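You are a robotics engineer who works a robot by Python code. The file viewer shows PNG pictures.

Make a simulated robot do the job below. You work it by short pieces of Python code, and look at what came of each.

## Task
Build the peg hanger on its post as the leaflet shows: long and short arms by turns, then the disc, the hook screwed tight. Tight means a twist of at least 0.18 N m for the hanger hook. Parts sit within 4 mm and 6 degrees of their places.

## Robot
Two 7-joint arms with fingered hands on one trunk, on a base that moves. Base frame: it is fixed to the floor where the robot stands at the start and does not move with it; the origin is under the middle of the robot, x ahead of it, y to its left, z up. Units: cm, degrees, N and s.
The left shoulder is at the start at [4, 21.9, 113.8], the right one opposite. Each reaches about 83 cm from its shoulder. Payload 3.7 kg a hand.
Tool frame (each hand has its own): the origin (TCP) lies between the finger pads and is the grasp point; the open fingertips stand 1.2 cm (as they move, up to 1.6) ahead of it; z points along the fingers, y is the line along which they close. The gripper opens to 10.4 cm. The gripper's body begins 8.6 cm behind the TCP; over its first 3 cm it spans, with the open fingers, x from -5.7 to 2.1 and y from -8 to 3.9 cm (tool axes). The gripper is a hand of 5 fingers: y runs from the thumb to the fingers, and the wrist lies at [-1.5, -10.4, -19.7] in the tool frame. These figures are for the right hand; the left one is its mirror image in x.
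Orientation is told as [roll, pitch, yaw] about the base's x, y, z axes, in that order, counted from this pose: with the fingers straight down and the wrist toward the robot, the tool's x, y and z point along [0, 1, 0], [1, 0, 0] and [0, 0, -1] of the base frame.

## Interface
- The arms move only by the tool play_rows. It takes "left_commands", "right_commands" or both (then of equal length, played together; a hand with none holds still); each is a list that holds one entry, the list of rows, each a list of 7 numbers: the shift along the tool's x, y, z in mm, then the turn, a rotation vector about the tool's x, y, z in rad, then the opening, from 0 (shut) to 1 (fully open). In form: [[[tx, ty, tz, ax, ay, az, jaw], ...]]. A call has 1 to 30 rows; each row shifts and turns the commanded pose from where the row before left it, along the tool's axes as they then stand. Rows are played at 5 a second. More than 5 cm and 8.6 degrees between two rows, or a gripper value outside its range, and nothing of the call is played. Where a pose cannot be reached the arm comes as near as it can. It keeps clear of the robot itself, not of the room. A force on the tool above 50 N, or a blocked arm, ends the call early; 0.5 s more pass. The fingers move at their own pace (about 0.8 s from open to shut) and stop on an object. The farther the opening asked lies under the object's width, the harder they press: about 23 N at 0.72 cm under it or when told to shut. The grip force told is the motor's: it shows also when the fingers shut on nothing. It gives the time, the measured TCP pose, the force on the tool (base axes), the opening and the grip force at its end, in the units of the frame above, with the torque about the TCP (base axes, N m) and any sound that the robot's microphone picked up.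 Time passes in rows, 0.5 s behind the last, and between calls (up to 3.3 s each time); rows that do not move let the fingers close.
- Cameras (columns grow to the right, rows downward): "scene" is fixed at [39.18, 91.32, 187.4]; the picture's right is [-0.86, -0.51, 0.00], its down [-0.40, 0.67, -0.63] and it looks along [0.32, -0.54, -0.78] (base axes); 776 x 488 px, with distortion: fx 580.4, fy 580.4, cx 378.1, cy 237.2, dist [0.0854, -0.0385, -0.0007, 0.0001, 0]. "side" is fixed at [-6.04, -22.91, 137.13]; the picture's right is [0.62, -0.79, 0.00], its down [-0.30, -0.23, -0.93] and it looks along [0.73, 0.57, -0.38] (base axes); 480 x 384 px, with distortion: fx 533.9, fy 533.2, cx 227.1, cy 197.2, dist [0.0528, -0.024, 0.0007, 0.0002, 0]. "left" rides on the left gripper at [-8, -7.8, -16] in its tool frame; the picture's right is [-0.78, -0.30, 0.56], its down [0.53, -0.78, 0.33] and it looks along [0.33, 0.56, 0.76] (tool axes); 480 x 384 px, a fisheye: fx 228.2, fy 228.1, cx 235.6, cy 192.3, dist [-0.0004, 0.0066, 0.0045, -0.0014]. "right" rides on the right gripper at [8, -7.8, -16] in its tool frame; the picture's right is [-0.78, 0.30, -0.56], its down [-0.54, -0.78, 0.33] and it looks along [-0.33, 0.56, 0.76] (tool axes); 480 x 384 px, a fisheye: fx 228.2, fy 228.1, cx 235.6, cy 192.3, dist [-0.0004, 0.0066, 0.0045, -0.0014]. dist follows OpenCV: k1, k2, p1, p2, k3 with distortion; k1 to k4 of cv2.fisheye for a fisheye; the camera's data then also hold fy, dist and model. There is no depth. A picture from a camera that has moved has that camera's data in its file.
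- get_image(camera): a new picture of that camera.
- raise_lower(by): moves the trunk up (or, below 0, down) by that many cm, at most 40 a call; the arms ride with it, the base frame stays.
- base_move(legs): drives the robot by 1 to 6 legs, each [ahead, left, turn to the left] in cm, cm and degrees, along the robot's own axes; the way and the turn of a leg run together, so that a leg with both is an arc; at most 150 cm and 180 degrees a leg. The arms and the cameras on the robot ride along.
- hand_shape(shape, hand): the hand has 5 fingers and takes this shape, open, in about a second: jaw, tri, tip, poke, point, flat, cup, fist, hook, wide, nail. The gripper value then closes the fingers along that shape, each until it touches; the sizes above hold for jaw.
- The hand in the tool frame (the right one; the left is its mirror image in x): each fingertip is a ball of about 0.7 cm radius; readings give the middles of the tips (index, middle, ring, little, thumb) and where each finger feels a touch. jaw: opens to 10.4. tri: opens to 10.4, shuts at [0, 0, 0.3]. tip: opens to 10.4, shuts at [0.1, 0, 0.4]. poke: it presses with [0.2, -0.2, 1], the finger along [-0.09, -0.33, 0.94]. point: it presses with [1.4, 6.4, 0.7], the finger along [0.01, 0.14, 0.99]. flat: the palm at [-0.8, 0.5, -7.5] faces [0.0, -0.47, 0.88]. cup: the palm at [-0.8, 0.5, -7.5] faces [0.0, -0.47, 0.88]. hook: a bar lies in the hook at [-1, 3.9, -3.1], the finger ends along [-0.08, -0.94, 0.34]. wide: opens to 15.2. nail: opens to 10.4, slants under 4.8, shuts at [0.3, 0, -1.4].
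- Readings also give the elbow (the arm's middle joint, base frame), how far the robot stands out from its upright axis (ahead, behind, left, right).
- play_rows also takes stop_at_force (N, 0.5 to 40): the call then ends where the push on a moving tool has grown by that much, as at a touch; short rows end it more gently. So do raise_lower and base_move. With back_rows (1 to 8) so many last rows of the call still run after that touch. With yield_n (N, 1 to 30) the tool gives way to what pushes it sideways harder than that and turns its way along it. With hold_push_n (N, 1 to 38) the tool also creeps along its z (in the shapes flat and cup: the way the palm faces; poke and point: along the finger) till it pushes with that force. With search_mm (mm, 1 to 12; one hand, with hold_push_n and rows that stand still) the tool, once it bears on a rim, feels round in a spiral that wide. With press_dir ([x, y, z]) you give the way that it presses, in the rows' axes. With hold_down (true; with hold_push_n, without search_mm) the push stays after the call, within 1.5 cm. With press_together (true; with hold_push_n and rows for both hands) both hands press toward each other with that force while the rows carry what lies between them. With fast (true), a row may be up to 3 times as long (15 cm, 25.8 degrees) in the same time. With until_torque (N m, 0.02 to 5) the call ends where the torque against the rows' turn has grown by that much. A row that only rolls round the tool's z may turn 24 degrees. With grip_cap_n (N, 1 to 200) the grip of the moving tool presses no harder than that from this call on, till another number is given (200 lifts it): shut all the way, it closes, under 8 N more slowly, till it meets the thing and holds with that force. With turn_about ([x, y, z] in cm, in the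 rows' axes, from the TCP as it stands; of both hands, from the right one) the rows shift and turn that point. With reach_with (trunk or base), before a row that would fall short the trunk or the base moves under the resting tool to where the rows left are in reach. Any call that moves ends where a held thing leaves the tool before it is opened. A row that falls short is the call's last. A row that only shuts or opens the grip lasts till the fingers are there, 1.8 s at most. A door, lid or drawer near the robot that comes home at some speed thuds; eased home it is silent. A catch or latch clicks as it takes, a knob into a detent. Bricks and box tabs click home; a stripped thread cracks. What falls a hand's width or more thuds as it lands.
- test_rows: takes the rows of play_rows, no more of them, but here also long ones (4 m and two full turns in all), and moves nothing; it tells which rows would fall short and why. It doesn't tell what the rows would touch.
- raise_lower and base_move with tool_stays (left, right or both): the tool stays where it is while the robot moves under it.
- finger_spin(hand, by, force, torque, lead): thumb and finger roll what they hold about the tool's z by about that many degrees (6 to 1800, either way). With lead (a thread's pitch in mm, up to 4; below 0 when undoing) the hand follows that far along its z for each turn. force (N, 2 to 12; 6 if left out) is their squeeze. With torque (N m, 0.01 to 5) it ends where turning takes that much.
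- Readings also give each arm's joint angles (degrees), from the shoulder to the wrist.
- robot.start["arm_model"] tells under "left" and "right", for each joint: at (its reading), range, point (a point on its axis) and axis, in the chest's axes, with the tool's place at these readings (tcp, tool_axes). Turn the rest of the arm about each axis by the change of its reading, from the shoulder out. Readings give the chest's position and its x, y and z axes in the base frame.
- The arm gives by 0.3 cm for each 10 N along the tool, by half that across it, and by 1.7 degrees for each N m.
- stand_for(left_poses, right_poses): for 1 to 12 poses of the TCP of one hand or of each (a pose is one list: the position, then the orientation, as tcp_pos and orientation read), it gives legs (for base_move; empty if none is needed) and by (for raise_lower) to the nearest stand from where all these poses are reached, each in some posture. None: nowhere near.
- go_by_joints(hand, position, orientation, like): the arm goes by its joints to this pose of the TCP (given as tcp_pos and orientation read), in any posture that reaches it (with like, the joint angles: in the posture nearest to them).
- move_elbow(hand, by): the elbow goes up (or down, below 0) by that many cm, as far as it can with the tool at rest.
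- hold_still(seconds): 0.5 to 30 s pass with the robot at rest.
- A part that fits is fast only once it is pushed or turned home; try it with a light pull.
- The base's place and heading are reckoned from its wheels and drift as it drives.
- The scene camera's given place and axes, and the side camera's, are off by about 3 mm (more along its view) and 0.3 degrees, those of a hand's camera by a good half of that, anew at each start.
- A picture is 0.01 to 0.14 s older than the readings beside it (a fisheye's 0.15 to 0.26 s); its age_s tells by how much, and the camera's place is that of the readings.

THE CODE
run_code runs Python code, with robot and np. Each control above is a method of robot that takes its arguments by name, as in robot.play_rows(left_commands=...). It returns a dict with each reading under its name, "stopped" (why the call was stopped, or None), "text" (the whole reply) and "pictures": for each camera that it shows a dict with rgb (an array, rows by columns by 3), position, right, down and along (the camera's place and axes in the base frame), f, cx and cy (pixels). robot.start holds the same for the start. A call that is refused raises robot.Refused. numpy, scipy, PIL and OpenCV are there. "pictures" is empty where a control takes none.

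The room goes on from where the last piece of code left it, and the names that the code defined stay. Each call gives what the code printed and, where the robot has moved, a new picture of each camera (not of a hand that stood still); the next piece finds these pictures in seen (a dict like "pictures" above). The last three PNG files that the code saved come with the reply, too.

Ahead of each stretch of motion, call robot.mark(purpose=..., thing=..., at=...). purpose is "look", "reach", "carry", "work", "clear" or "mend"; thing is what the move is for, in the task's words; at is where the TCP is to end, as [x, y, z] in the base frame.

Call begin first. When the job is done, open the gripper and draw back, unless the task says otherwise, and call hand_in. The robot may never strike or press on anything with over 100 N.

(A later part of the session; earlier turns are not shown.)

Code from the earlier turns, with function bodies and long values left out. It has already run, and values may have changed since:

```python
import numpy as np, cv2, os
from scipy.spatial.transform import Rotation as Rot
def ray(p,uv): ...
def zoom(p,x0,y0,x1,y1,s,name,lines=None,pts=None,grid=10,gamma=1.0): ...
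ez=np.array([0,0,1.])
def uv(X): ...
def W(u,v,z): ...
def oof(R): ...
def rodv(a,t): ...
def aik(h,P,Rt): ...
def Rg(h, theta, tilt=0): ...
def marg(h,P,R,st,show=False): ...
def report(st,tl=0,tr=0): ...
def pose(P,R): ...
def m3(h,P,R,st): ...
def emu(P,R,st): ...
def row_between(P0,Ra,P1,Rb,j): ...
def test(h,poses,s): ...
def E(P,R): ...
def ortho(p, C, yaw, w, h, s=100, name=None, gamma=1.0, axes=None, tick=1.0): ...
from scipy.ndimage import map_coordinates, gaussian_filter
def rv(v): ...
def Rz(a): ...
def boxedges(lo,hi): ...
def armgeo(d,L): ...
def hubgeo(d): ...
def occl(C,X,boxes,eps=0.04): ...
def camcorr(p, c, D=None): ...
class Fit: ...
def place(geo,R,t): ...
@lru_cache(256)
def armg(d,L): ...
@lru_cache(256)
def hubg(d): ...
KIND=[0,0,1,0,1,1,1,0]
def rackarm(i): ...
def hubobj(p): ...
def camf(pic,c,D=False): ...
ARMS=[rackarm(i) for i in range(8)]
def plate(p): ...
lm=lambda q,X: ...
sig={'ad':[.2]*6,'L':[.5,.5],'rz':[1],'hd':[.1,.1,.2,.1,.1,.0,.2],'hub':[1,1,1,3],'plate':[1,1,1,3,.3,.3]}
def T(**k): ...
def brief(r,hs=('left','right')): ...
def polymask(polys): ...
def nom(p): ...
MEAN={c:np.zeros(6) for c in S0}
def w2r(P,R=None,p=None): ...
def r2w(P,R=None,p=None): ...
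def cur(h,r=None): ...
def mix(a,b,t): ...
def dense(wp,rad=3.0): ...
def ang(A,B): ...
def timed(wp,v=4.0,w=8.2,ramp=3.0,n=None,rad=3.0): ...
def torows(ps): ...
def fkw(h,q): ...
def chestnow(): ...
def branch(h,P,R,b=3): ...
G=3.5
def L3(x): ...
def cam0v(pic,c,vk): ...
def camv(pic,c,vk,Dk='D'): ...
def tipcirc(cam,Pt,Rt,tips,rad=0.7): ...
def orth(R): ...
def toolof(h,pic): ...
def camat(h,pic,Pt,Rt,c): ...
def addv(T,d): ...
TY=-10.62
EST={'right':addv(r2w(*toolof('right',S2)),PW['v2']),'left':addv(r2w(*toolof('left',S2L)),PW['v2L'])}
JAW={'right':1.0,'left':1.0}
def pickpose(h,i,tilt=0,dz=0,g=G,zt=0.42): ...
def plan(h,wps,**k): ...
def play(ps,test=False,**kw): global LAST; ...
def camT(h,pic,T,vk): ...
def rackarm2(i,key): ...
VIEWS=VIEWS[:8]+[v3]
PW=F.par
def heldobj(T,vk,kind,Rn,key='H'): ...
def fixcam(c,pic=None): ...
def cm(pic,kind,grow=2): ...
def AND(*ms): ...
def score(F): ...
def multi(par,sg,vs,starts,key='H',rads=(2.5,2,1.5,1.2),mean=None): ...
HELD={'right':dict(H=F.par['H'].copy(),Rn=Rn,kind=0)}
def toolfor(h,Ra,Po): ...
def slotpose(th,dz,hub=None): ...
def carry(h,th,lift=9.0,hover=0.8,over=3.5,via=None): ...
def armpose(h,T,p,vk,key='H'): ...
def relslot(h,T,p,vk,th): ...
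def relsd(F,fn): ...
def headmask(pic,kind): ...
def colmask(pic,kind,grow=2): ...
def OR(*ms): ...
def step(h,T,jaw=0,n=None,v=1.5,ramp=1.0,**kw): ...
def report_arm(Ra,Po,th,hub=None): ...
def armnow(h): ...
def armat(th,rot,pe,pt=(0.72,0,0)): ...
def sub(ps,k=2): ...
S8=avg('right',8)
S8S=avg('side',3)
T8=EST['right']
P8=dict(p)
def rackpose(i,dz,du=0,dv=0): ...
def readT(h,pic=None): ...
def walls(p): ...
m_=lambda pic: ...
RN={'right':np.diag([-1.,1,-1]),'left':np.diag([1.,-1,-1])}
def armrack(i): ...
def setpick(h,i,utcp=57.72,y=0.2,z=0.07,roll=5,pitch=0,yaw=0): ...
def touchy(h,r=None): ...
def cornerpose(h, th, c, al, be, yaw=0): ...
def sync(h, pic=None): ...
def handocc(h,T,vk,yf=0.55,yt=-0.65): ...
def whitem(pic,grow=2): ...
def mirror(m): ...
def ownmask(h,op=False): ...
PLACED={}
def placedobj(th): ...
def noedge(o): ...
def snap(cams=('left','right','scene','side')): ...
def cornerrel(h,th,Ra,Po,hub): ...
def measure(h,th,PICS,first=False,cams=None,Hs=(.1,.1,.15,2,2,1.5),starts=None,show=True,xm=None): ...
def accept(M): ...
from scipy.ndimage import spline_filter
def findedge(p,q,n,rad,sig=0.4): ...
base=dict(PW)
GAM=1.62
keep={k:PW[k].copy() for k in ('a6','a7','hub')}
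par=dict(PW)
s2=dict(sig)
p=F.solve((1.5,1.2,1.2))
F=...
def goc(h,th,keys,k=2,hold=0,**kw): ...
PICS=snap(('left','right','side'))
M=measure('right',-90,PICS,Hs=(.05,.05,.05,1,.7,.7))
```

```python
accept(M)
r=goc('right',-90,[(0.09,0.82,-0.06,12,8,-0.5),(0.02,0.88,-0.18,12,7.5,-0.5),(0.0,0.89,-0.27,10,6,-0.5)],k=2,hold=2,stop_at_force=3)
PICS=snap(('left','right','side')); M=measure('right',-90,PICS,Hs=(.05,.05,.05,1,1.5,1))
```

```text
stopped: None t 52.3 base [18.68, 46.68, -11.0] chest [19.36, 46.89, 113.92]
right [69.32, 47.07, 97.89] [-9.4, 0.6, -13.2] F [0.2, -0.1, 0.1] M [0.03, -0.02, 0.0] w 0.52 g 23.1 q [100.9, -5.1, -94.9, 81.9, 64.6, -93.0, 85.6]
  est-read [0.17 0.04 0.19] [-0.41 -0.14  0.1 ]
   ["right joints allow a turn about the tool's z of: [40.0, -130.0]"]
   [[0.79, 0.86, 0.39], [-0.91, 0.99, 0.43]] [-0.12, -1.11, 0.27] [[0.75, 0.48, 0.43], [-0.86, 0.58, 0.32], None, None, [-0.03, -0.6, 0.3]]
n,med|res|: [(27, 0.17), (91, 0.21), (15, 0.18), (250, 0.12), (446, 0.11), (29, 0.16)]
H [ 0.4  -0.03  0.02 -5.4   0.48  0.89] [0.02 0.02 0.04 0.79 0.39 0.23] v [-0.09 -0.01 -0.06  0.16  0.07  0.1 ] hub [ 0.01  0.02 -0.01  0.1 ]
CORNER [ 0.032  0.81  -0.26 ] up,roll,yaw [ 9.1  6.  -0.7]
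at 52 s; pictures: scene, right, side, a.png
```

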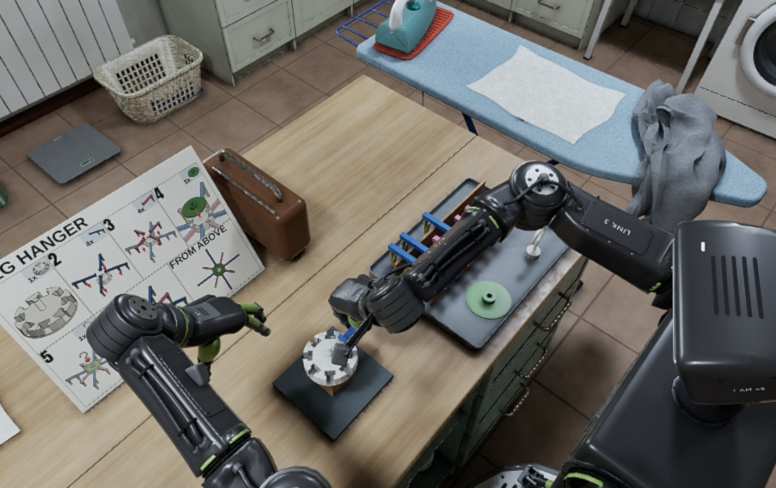

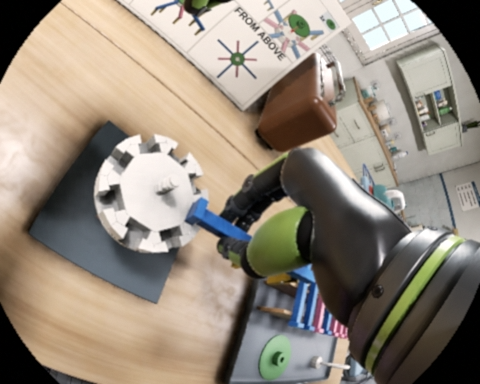

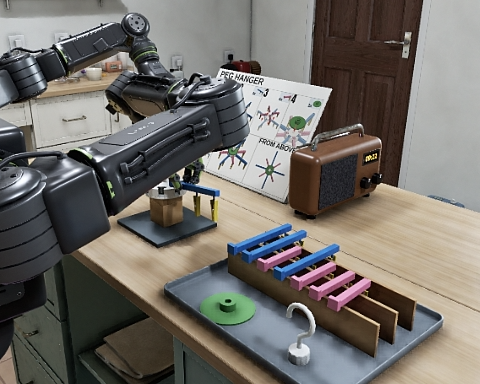

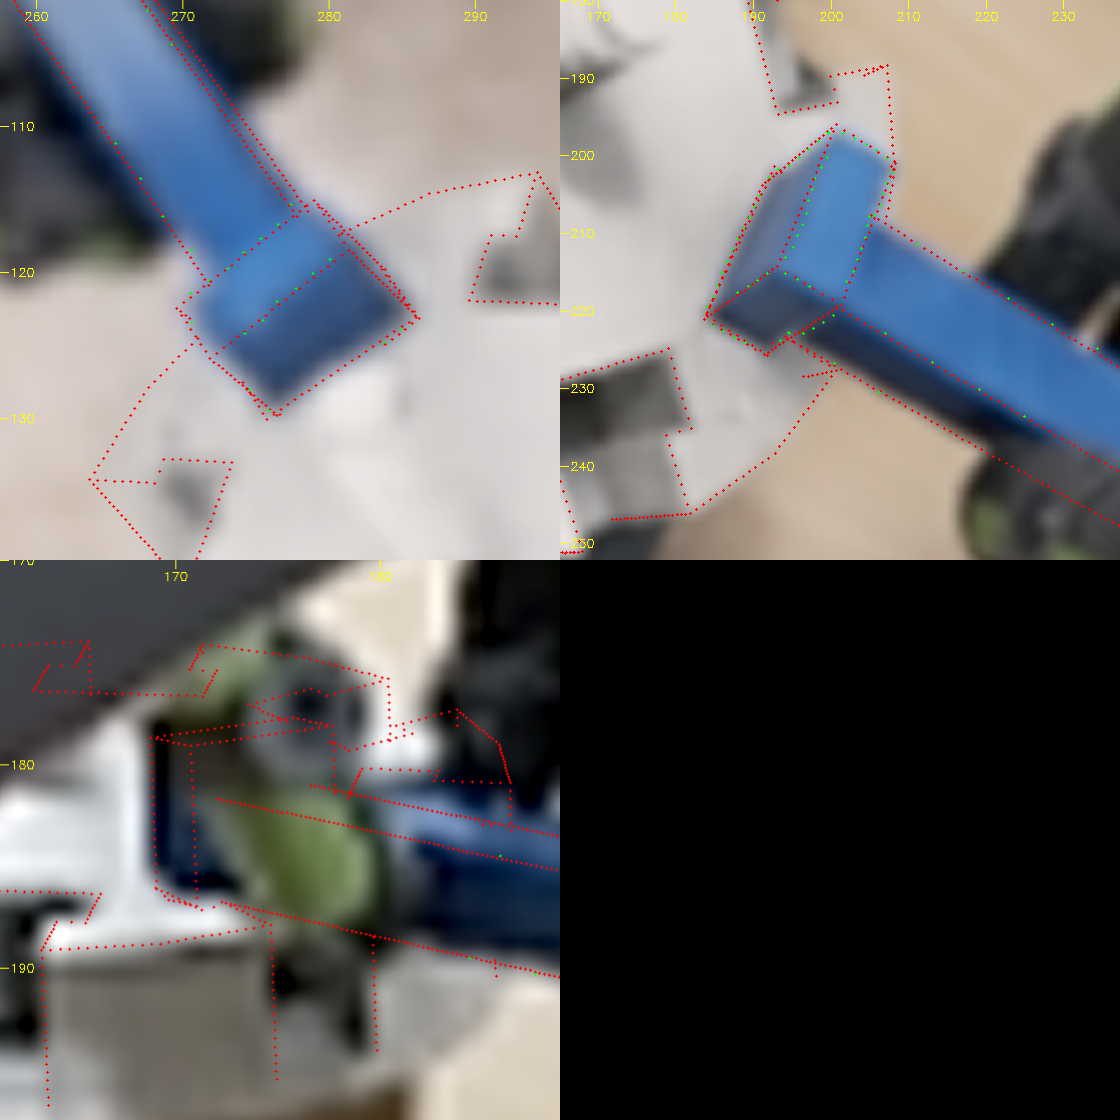

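```python
accept(M)
r=goc('right',-90,[(0.02,0.90,-0.26,8.5,6,-0.5),(0.0,0.90,-0.35,6,3.5,-0.3),(0.0,0.89,-0.48,3,1.5,0),(0.0,0.885,-0.68,1,0,0)],k=2,hold=2,stop_at_force=3)
PICS=snap(('left','right','side')); M=measure('right',-90,PICS,Hs=(.05,.05,.05,1.5,2.5,1))
```

```text
stopped: None t 54.8 base [18.68, 46.68, -11.1] chest [19.44, 46.7, 113.78]
right [69.5, 46.8, 96.9] [-1.6, -5.3, -12.8] F [-0.6, -3.7, 1.2] M [-0.02, 0.01, 0.0] w 0.48 g 23.0 q [96.2, 0.4, -93.0, 92.1, 53.6, -90.9, 93.5]
  est-read [-0.09  0.18  0.08] [ 0.13 -0.14  0.21]
   ["right joints allow a turn about the tool's z of: [70.0, -150.0]"]
   [[1.01, 0.98, 0.35], [-0.91, 0.99, 0.43]] [-0.03, -1.09, 0.26] [[0.99, 0.52, 0.39], [-0.89, 0.61, 0.32], None, None, [0.07, -0.74, 0.32]]
n,med|res|: [(41, 0.28), (64, 0.23), (58, 0.16), (252, 0.12), (454, 0.11), (0, 0)]
H [ 0.43 -0.05  0.02 -5.54  0.16  1.61] [0.02 0.02 0.03 1.01 0.39 0.24] v [ 0.07 -0.08 -0.01  0.09  0.38 -0.  ] hub [-0.02 -0.01 -0.    0.86]
CORNER [ 0.019  0.872 -0.719] up,roll,yaw [ 1.3  0.6 -0.2]
at 55 s; pictures: scene, right, side, a.png
```

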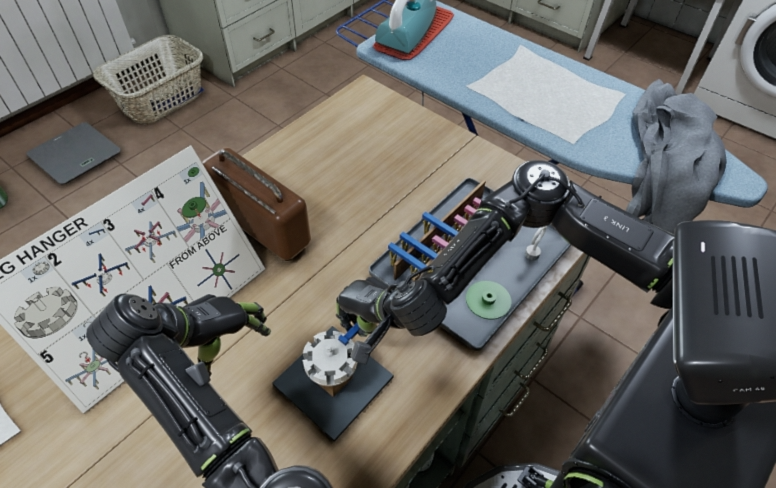

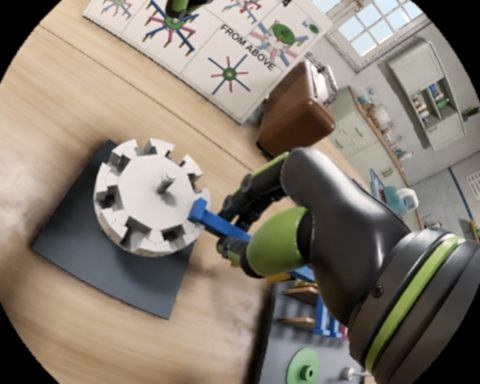

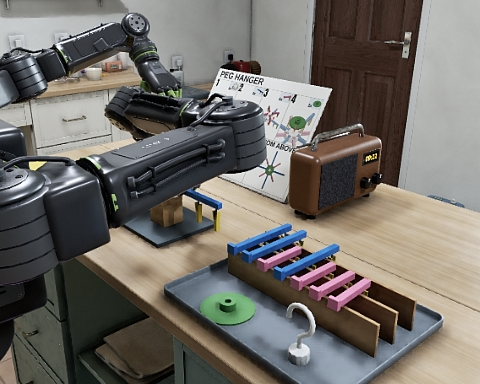

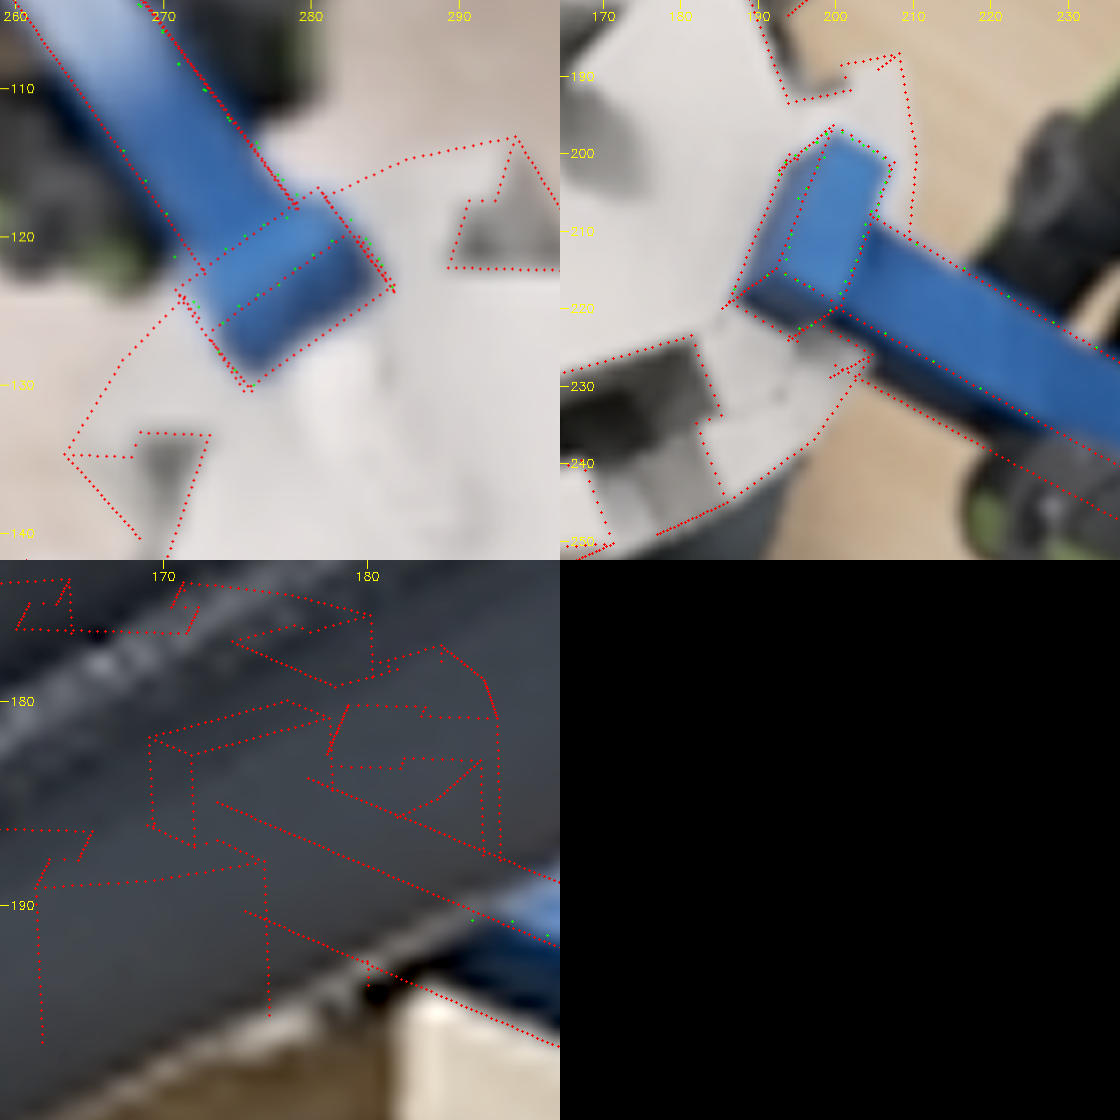

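```python
accept(M)
r=goc('right',-90,[(0.09,0.872,-0.78,1.0,0.3,0),(0.10,0.872,-1.1,0.8,0,0),(0.10,0.872,-1.45,0.6,0,0),(0.10,0.872,-1.75,0.5,0,0)],k=1,hold=3,stop_at_force=4)
PICS=snap(('left','right','side')); M=measure('right',-90,PICS,Hs=(.05,.05,.08,1.5,2.5,1))
```

```text
stopped: None t 56.3 base [18.68, 46.68, -11.0] chest [19.43, 46.73, 113.78]
right [69.36, 46.78, 95.78] [-0.4, -5.7, -12.5] F [-0.7, -0.8, 0.2] M [0.04, -0.04, 0.0] w 0.48 g 22.8 q [94.7, 1.3, -93.8, 93.5, 51.6, -89.7, 95.0]
  est-read [0.1  0.03 0.09] [-0.15  0.18 -0.04]
   ["right joints allow a turn about the tool's z of: [70.0, -160.0]"]
   [[1.01, 0.98, 0.35], [-0.91, 0.99, 0.43]] [-0.03, -1.09, 0.26] [[0.99, 0.49, 0.41], [-0.85, 0.68, 0.31], None, None, [-0.01, -0.76, 0.29]]
n,med|res|: [(36, 0.31), (60, 0.3), (60, 0.12), (252, 0.12), (500, 0.12), (1, 1.18)]
H [ 0.48 -0.04  0.01 -5.62  0.75  1.5 ] [0.02 0.02 0.04 1.11 0.37 0.23] v [ 0.01  0.08 -0.02  0.12  0.08  0.06] hub [-0.04  0.02 -0.    0.02]
CORNER [-0.018  0.922 -1.72 ] up,roll,yaw [-0.2  0.2 -0. ]
at 56 s; pictures: scene, right, side, a.png
```

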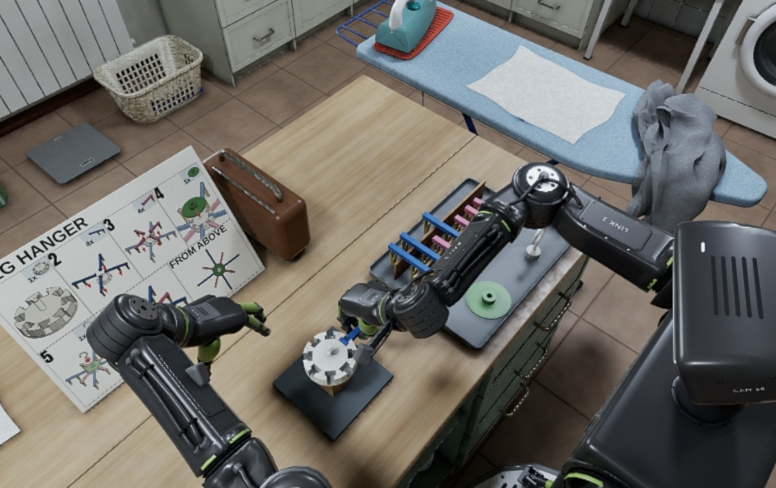

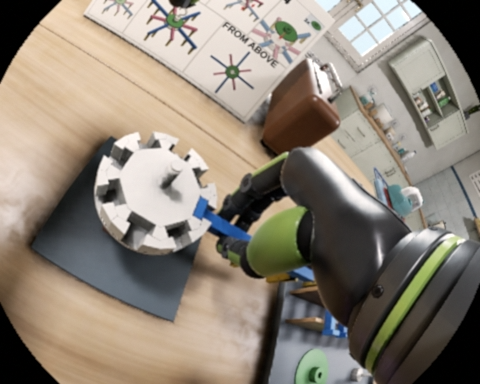

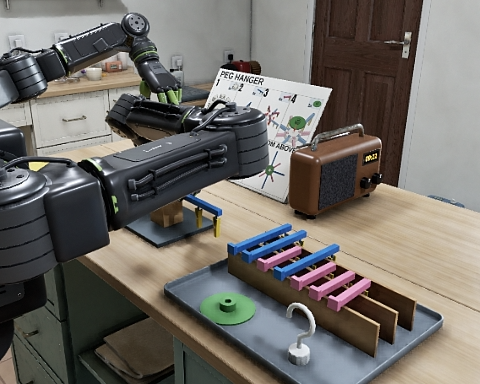

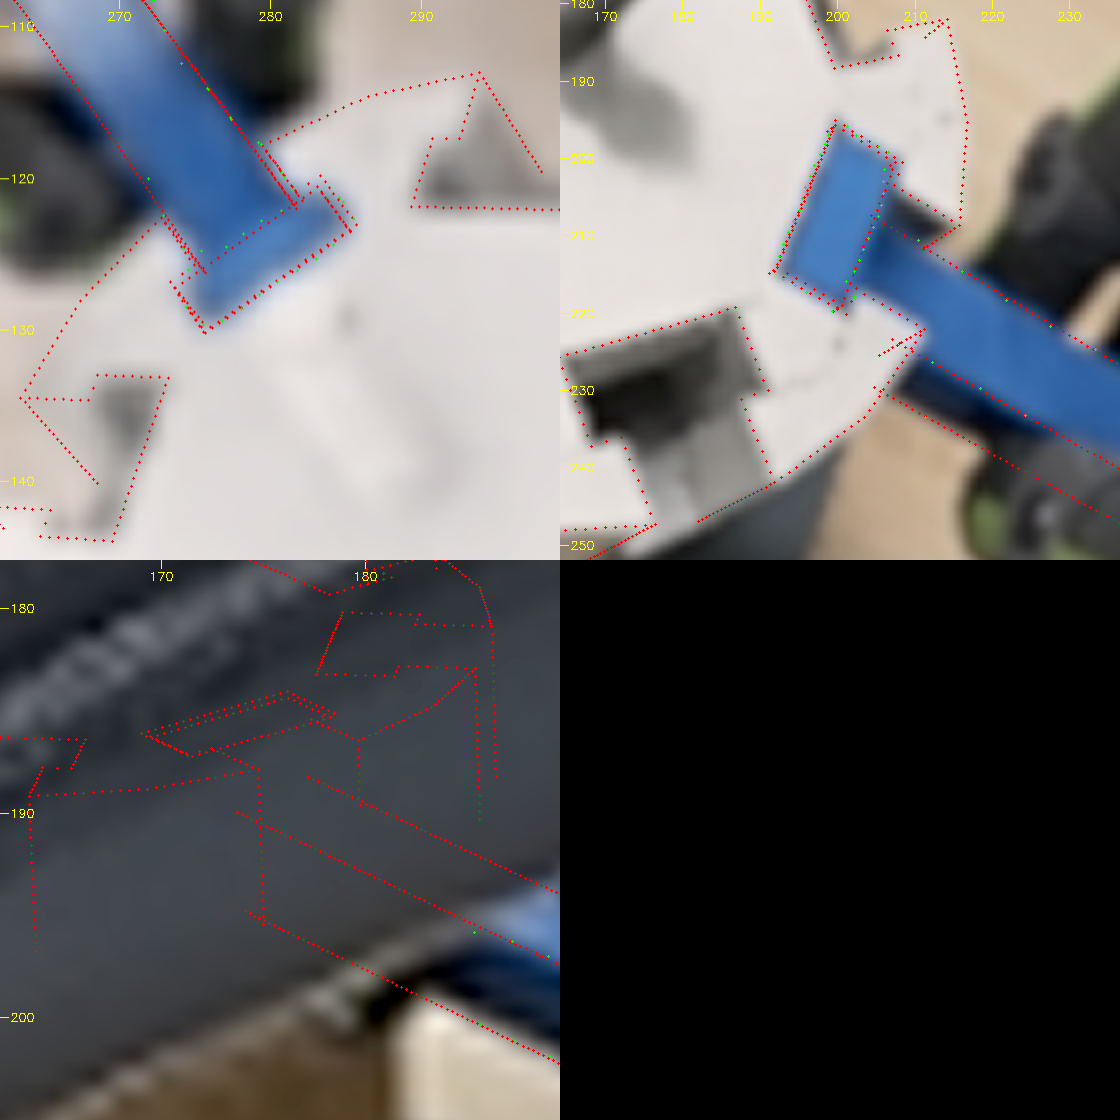

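```python
accept(M); P,R=EST['right']
robot.mark(purpose='work',thing='press the long arm home in its slot',at=L3(w2r(P-0.15*ez)))
r=play({'right':[(P,R,0),(P-0.1*ez,R,0),(P-0.2*ez,R,0),(P-0.2*ez,R,0),(P-0.2*ez,R,0),(P-0.2*ez,R,0)]},stop_at_force=3); print(r['right_touch'])
PICS=snap(('left','right','side')); M=measure('right',-90,PICS,Hs=(.05,.05,.08,1.5,2.5,1),show=False)
Pt,Rt=addv(T8,P8['v8'])
for cam,q,x in ((camcorr(S8S,PW['side']),(172.3,182.3),-0.8),(camat('right',S8,Pt,Rt,PW['right']),(228,246),0.8)):
    c=Rt.T@(cam['position']-Pt); d=Rt.T@ray(cam,[q])[0]; print('thumb joint',np.round(c+d*(x-c[0])/d[0],2))
cam=camat('right',S8,Pt,Rt,PW['right'])
for q in ((231.5,198),(247.5,178)):
    c=Rt.T@(cam['position']-Pt); d=Rt.T@ray(cam,[q])[0]; print('index joint',np.round(c+d*(1.6-c[0])/d[0],2))
```

```text
stopped: None t 57.5 base [18.68, 46.68, -11.0] chest [19.43, 46.75, 113.78]
right [69.5, 46.76, 95.5] [-0.4, -5.7, -12.5] F [0.8, -0.2, 1.8] M [0.05, -0.04, -0.02] w 0.48 g 23.3 q [94.5, 1.4, -93.9, 93.6, 51.4, -89.6, 95.1]
  est-read [-0.03  0.12  0.14] [-0.03  0.26  0.02]
   ["right joints allow a turn about the tool's z of: [70.0, -160.0]"]
[[1.06, 0.51, 0.39], [-0.88, 0.58, 0.3], None, None, [-0.07, -0.68, 0.28]]
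n,med|res|: [(42, 0.32), (65, 0.26), (57, 0.1), (252, 0.12), (506, 0.11), (2, 0.97)]
H [ 0.48 -0.03 -0.01 -5.74  2.8   1.51] [0.02 0.02 0.04 1.04 0.24 0.21] v [-0.03 -0.    0.06  0.01 -0.03  0.05] hub [-0.01  0.01 -0.    0.02]
CORNER [-0.022  0.899 -1.714] up,roll,yaw [-2.3  0.2  0.1]
thumb joint [-0.8  -1.76 -2.25]
thumb joint [ 0.8  -2.03 -2.16]
index joint [ 1.6   2.08 -1.46]
index joint [ 1.6   3.49 -3.02]
at 58 s; pictures: scene, side
```

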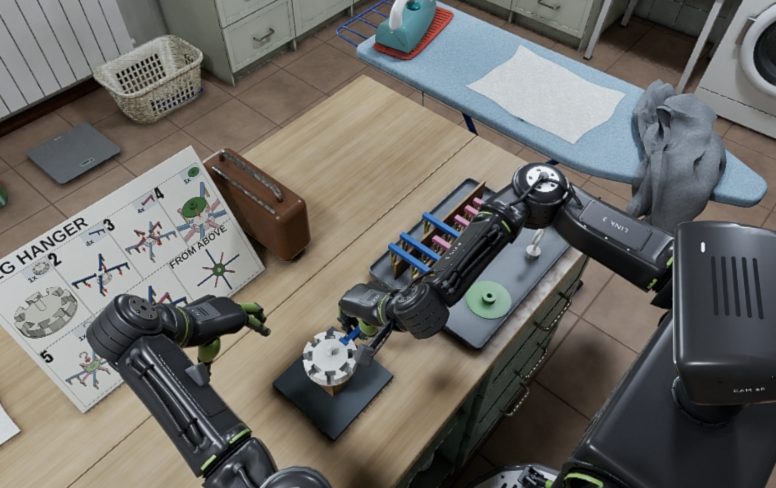

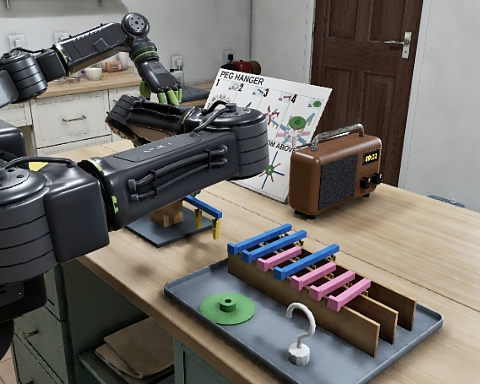

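```python
accept(M); PLACED[-90]=0; DZS=-1.71
def placedobj(th):
    def f(p):
        Ra,Po=slotpose(th,DZS+0.05,p['hub']); return place(armg(tuple(p['ad']),p['L'][PLACED[th]]),Ra@rv([0,2.3,0]),Po)
    return f
def release(h,up=3.0,j=0.24):
    P,R=EST[h]; return [(P,R,0),(P+0.1*ez,R,j),(P+0.1*ez,R,j)]
def cat(a,b): return a+b[1:]
def delay(ps,n): return [ps[0]]*n+ps
sync('right'); sync('left')
rel=release('right'); P,R=rel[-1][:2]; RW=(W(56,4,102),Rg('right',TY))
pr=cat(rel,timed([rel[-1],(P+6*ez,R,0.24,3.0),(W(57,20,104),mix((P,R,0),RW+(0,),0.8)[1],0.24,8),RW+(0.24,)],v=4.2,ramp=2.5))
Pk,Rk=setpick('left',1,y=0.1,z=0.2,roll=8); P,R=EST['left']
pl=timed([(P,R,1.0),(W(60,45,104.5),Rk,0.35,8),(Pk+2.2*ez,Rk,0.2)],v=4.0,ramp=3); pl=delay(pl,len(pr)-len(pl)+1)
for a,b in zip(pr+[pr[-1]],pl): print(np.round(uv(a[0]),1),round(oof(a[1])[2]),round(a[2],2),np.round(uv(b[0]),1),round(b[2],2))
play({'right':pr,'left':pl},test=True)
```

```text
[59.4 59.4 95.7] -12 0 [ 66.9  79.2 106.2] 1.0
[59.4 59.4 95.8] -12 0.24 [ 66.9  79.2 106.2] 1.0
[59.4 59.4 95.8] -12 0.24 [ 66.9  79.2 106.2] 1.0
[59.4 59.4 96.6] -12 0.24 [ 66.9  79.2 106.2] 1.0
[59.4 59.4 99.1] -12 0.24 [ 66.9  79.2 106.2] 1.0
[ 59.3  56.9 101.9] -7 0.24 [ 66.9  79.2 106.2] 1.0
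[ 59.   52.7 102.2] 0 0.24 [ 66.7  78.6 106.2] 0.99
[ 58.8  48.6 102.4] 8 0.24 [ 66.3  76.6 106.1] 0.95
[ 58.5  44.5 102.6] 16 0.24 [ 65.7  73.4 105.9] 0.89
[ 58.3  40.3 102.9] 23 0.24 [ 64.9  69.5 105.7] 0.81
[ 58.   36.2 103.1] 31 0.24 [ 64.1  65.6 105.5] 0.74
[ 57.8  32.1 103.3] 39 0.24 [ 63.3  61.7 105.3] 0.67
[ 57.5  27.9 103.6] 46 0.24 [ 62.6  57.8 105.1] 0.59
[ 57.2  23.8 103.7] 54 0.24 [ 61.8  53.9 104.9] 0.52
[ 57.   19.7 103.6] 60 0.24 [ 61.   50.  104.6] 0.45
[ 56.7  15.5 103.4] 66 0.24 [ 60.2  46.2 103.6] 0.38
[ 56.5  11.4 102.9] 71 0.24 [ 59.4  42.7 101.9] 0.32
[ 56.2   7.3 102.4] 76 0.24 [58.7 39.6 99.5] 0.27
[ 56.1   4.8 102.1] 78 0.24 [58.2 37.2 97.3] 0.23
[ 56.   4. 102.] 79 0.24 [57.8 35.8 95.9] 0.21
[ 56.   4. 102.] 79 0.24 [57.7 35.3 95.5] 0.2
20 rows; every row is in reach
at 58 s; pictures: scene, side
```

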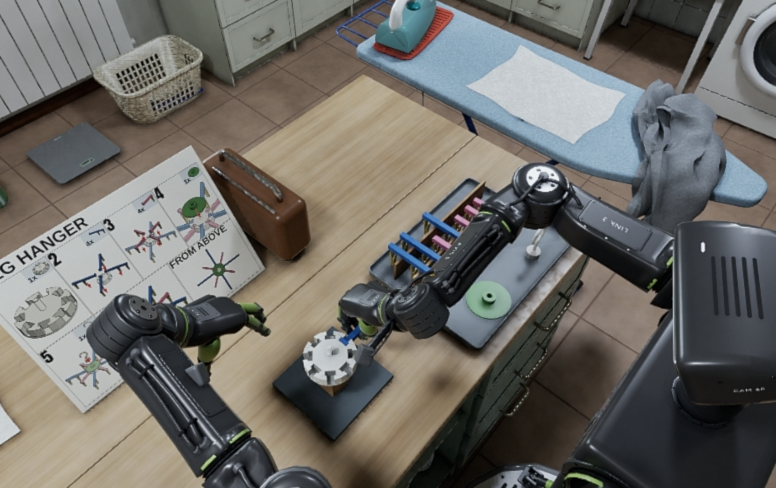

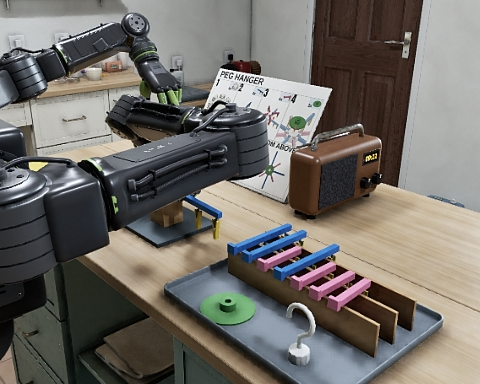

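```python
print(uv(Rk[:,2]).round(2),uv(Rk[:,1]).round(2))
robot.mark(purpose='clear',thing='let go of the first long arm; left hand reaches for the second',at=L3(w2r(RW[0])))
r=play({'right':pr[:5]})
robot.mark(purpose='reach',thing='long arm (second)',at=L3(w2r(Pk)))
r=play({'right':pr[4:],'left':pl[4:]}); print(r['left_fingertips'])
INRACK=[0,1,2,3,4,5,6]
def rackfit(h,i,PICS,free=(),first=True,mask=None):
    T=EST[h]; par=dict(PW); par['v']=np.zeros(6); objs=[ARMS[k] for k in INRACK]
    mk=polymask([[(206,250),(225,240),(246,250),(252,232),(215,220),(222,196),(260,160),(300,140),(480,200),(480,384),(300,384),(290,285),(260,290),(208,277)]]); mk=mask or (mk if h=='right' else mirror(mk))
    vv=[(PICS[h],camT(h,PICS[h],T,'v'),objs+[walls],mk)]
    F=multi(par,{'v':[.4,.4,.4,.25,.25,.25]},vv,[[0]*6,[.25,0,0,0,0,0],[-.25,0,0,0,0,0],[0,.25,0,0,0,0],[0,-.25,0,0,0,0]] if first else [[0]*6],key='v',rads=(4,3,2,1.5))
    sg={'v':[.4,.4,.4,.25,.25,.25]}; sg.update({'a%d'%k:[.2,.3,2] for k in free})
    if 'scene' in PICS and free: vv.append((PICS['scene'],fixcam('scene'),objs+[handocc(h,T,'v',1.0,-1.0)],OR(cm(PICS['scene'],0,1),cm(PICS['scene'],1,1))))
    F=Fit(F.par,sg,vv,mean=par); p=F.solve((2,1.5,1.2)); print('v',p['v'].round(2),F.sd['v'].round(2),[(k,(p['a%d'%k]-PW['a%d'%k]).round(2)) for k in free])
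    F.show(0,(150,110,330,300) if h=='right' else (140,110,320,300),5,'a.png',gamma=0.75); return p,T
PICS=snap(('left','scene','side')); p,T=rackfit('left',1,PICS)
zoom(PICS['side'],130,155,240,250,9,'b.png')
```

```text
[-0.   -0.14 -0.99] [-0.   -0.99  0.14]
stopped: None t 58.9 base [18.68, 46.68, -11.0] chest [19.4, 46.88, 113.66]
right [69.57, 47.04, 98.98] [-0.5, -5.7, -12.5] F [0.5, -0.6, 0.0] M [-0.01, 0.0, 0.01] w 2.45 g 0.1 q [97.2, 1.1, -90.5, 92.5, 54.3, -91.7, 92.4]
  est-read [-0.12 -0.17  0.14] [0.09 0.05 0.05]
   ["right joints allow a turn about the tool's z of: [70.0, -150.0]"]
stopped: None t 63.2 base [18.68, 46.68, -11.0] chest [19.25, 46.45, 114.04]
right [55.35, -6.79, 101.94] [0.0, -0.2, 79.0] F [-0.3, -0.5, 0.0] M [0.0, -0.02, 0.01] w 2.47 g 0.0 q [90.2, 64.7, -72.4, 57.8, 118.8, -106.7, -87.5]
left [63.19, 23.42, 95.3] [0.1, -7.5, -101.1] F [-0.3, 0.2, -0.9] M [0.02, -0.02, 0.03] w 2.06 g 0.0 q [85.5, 8.9, -84.0, 76.0, 104.4, -53.4, -29.3]
  est-read [ 0.18 -0.07  0.06] [-0.2   0.04  0.04]
  est-read [-0.03  0.11  0.19] [-0.47  0.19  0.12]
   ["left joints allow a turn about the tool's z of: [60.0, -150.0]", "right joints allow a turn about the tool's z of: [260.0, -20.0]"]
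[[-0.92, 1.67, 0.39], [0.9, 1.66, 0.41], [2.47, -0.68, -5.65], [3.64, -0.85, -6.21], [0.06, -1.79, 0.31]]
   349.9 [-0.07  0.09  0.14  0.51 -0.25  0.16]
   349.9 [-0.07  0.09  0.14  0.51 -0.25  0.16]
   350.0 [-0.07  0.09  0.14  0.51 -0.25  0.16]
   349.9 [-0.07  0.09  0.14  0.51 -0.25  0.16]
   349.9 [-0.07  0.09  0.14  0.51 -0.25  0.16]
n,med|res|: [(487, 0.17)]
v [-0.06  0.08  0.12  0.46 -0.2   0.15] [0.01 0.02 0.04 0.1  0.14 0.06] []
at 63 s; pictures: scene, right, left, side, a.png, b.png
```

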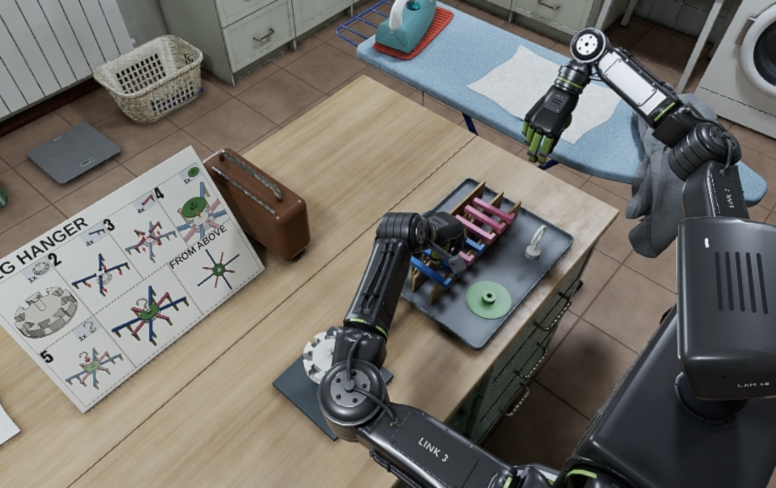

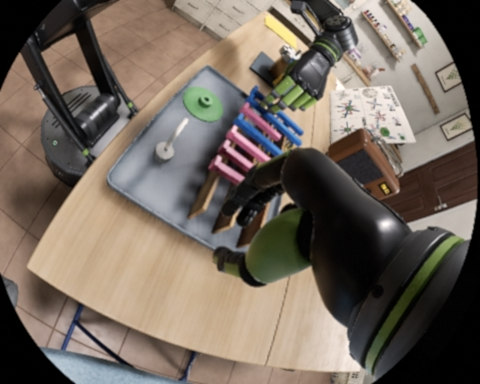

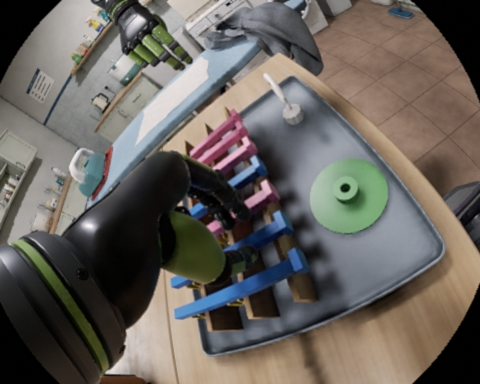

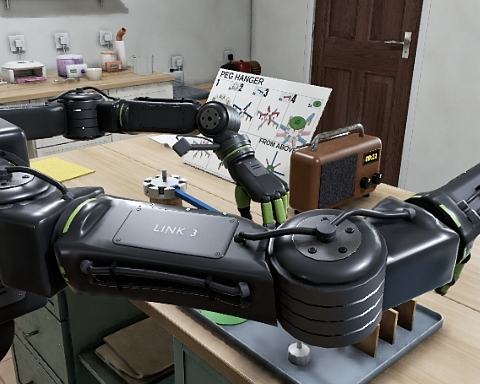

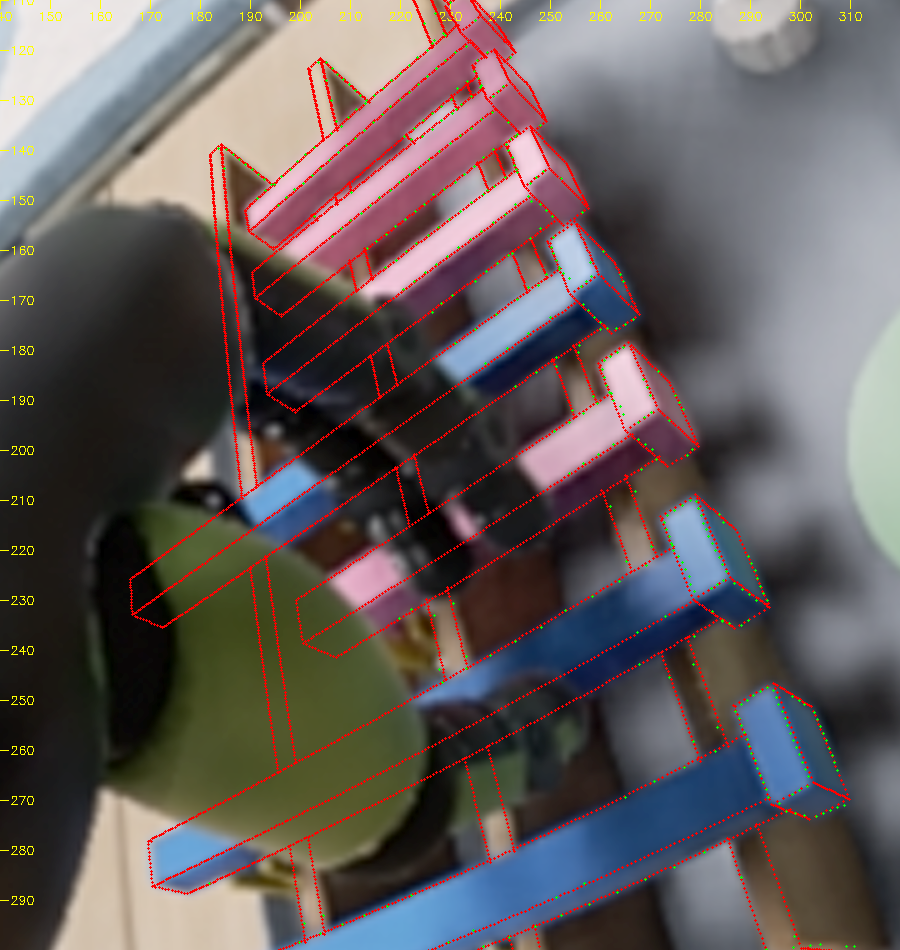

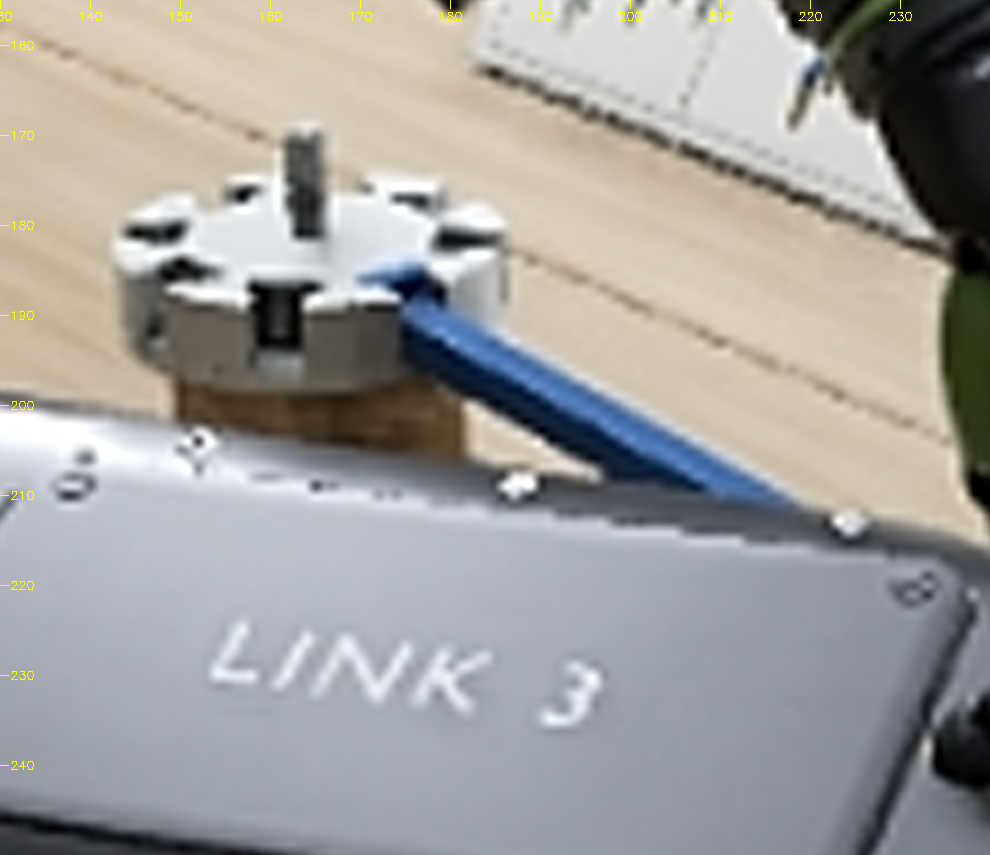

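```python
h='left'; EST[h]=addv(T,p['v'])
def grip(h,i,y=0.18,z=0.12,roll=8,**k):
    Pk,Rk=setpick(h,i,y=y,z=z,roll=roll,**k); j=JAW[h]; Pa=Pk+0.6*ez+0.08*Rk[:,1]
    ps=[EST[h]+(j,),(mix(EST[h]+(j,),(Pa,Rk,j),0.45)[0]*[0,0,1]+Pa*[1,1,0],Rk,j),(Pa,Rk,j),(Pk+0.1*ez,Rk,j),(Pk,Rk,j),(Pk,Rk,0.0),(Pk,Rk,0.0)]
    r=play({h:ps},stop_at_force=5); print(r[h+'_fingertips'],r.get(h+'_touch')); return r
r=grip('left',1)
def heldfit(h,i,PICS,show=True):
    T=EST[h]; kind=KIND[i]; par=dict(PW); par['v']=np.zeros(6); par['H']=HELD[h]['H'].copy(); ho=heldobj(T,'v',kind,RN[h]); oc=handocc(h,T,'v'); others=[ARMS[k] for k in INRACK if k!=i]
    vh=[(PICS[h],camT(h,PICS[h],T,'v'),others+[walls,noedge(ho)],ownmask(h))]
    p=Fit(par,{'v':[.3]*6},vh).solve((3,2,1.5),verbose=False)
    try: p['H'][1]=touchy(h)
    except Exception as e: print('touch missing')
    # the arm still lies on the rack: height known
    def ho2(q):
        a=q['a']; return place(armg(tuple(q['ad']),q['L'][kind]),Rz(a[2])@rv([q['ar'][0],0,0]),np.array([a[0],a[1],q['rz'][0]+q['ar'][1]]))
    Ra,Po=armpose(h,T,p,'v'); p['ar']=np.zeros(2); best=None
    vs=[(PICS[h],camT(h,PICS[h],T,'v'),[ho2],AND(cm(PICS[h],kind,2),ownmask(h)))]
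    for dy in (-4,-2,0,2,4):
        g=Po+Ra@np.array([3.8,0,0]); yaw=PW['a%d'%i][2]+dy; o=g-Rz(yaw)@np.array([3.8,0,0]); q=dict(p); q['a']=np.array([o[0],o[1],yaw])
        F=Fit(q,{'a':[.2,.2,3],'ar':[3,.05]},vs); F.solve((3,2,1.5,1.2),verbose=False); s_=score(F)
        if best is None or s_>best[0]: best=(s_,F)
    F=best[1]; q=F.par; Pt,Rt=addv(T,q['v']); a=q['a']; Ra=Rz(a[2])@rv([q['ar'][0],0,0]); g=np.array([a[0],a[1],q['rz'][0]+q['ar'][1]])+Ra@np.array([G,0,.53])
    H=np.r_[Rt.T@(g-Pt),np.degrees(Rot.from_matrix(RN[h].T@Rt.T@Ra).as_rotvec())]; print('v',q['v'].round(2),'H',H.round(2),'score',round(best[0]),'touch y',round(p['H'][1],2))
    if show: F.show(0,(170,180,325,300) if h=='right' else (146,180,301,300),7,'a.png',gamma=0.7)
    return H,(Pt,Rt)
PICS=snap(('left',)); H,Tn=heldfit('left',1,PICS)
```

```text
stopped: None t 66.0 base [18.68, 46.68, -11.0] chest [19.34, 46.47, 114.13]
left [63.38, 23.39, 92.82] [-0.2, -8.3, -101.3] F [-0.1, 0.1, 1.9] M [-0.02, 0.01, 0.0] w 0.77 g 22.9 q [82.8, 8.9, -85.2, 75.0, 104.5, -51.1, -32.3]
  est-read [-0.2   0.21  0.38] [ 0.26 -0.25  0.37]
   ["left joints allow a turn about the tool's z of: [60.0, -150.0]"]
[[-0.88, 1.1, 0.38], [0.9, 1.12, 0.29], [2.57, -0.72, -6.15], [3.64, -0.7, -6.84], [-0.04, -1.04, 0.2]] [[-0.8, 0.65, 0.3], [0.83, 0.74, 0.29], None, None, [0.04, -0.53, 0.35]]
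v [ 0.09  0.04  0.1  -0.06 -0.15  0.19] H [-0.29  0.21  0.22  7.77  0.14  0.27] score 50 touch y 0.08
at 66 s; pictures: scene, left, side, a.png
```

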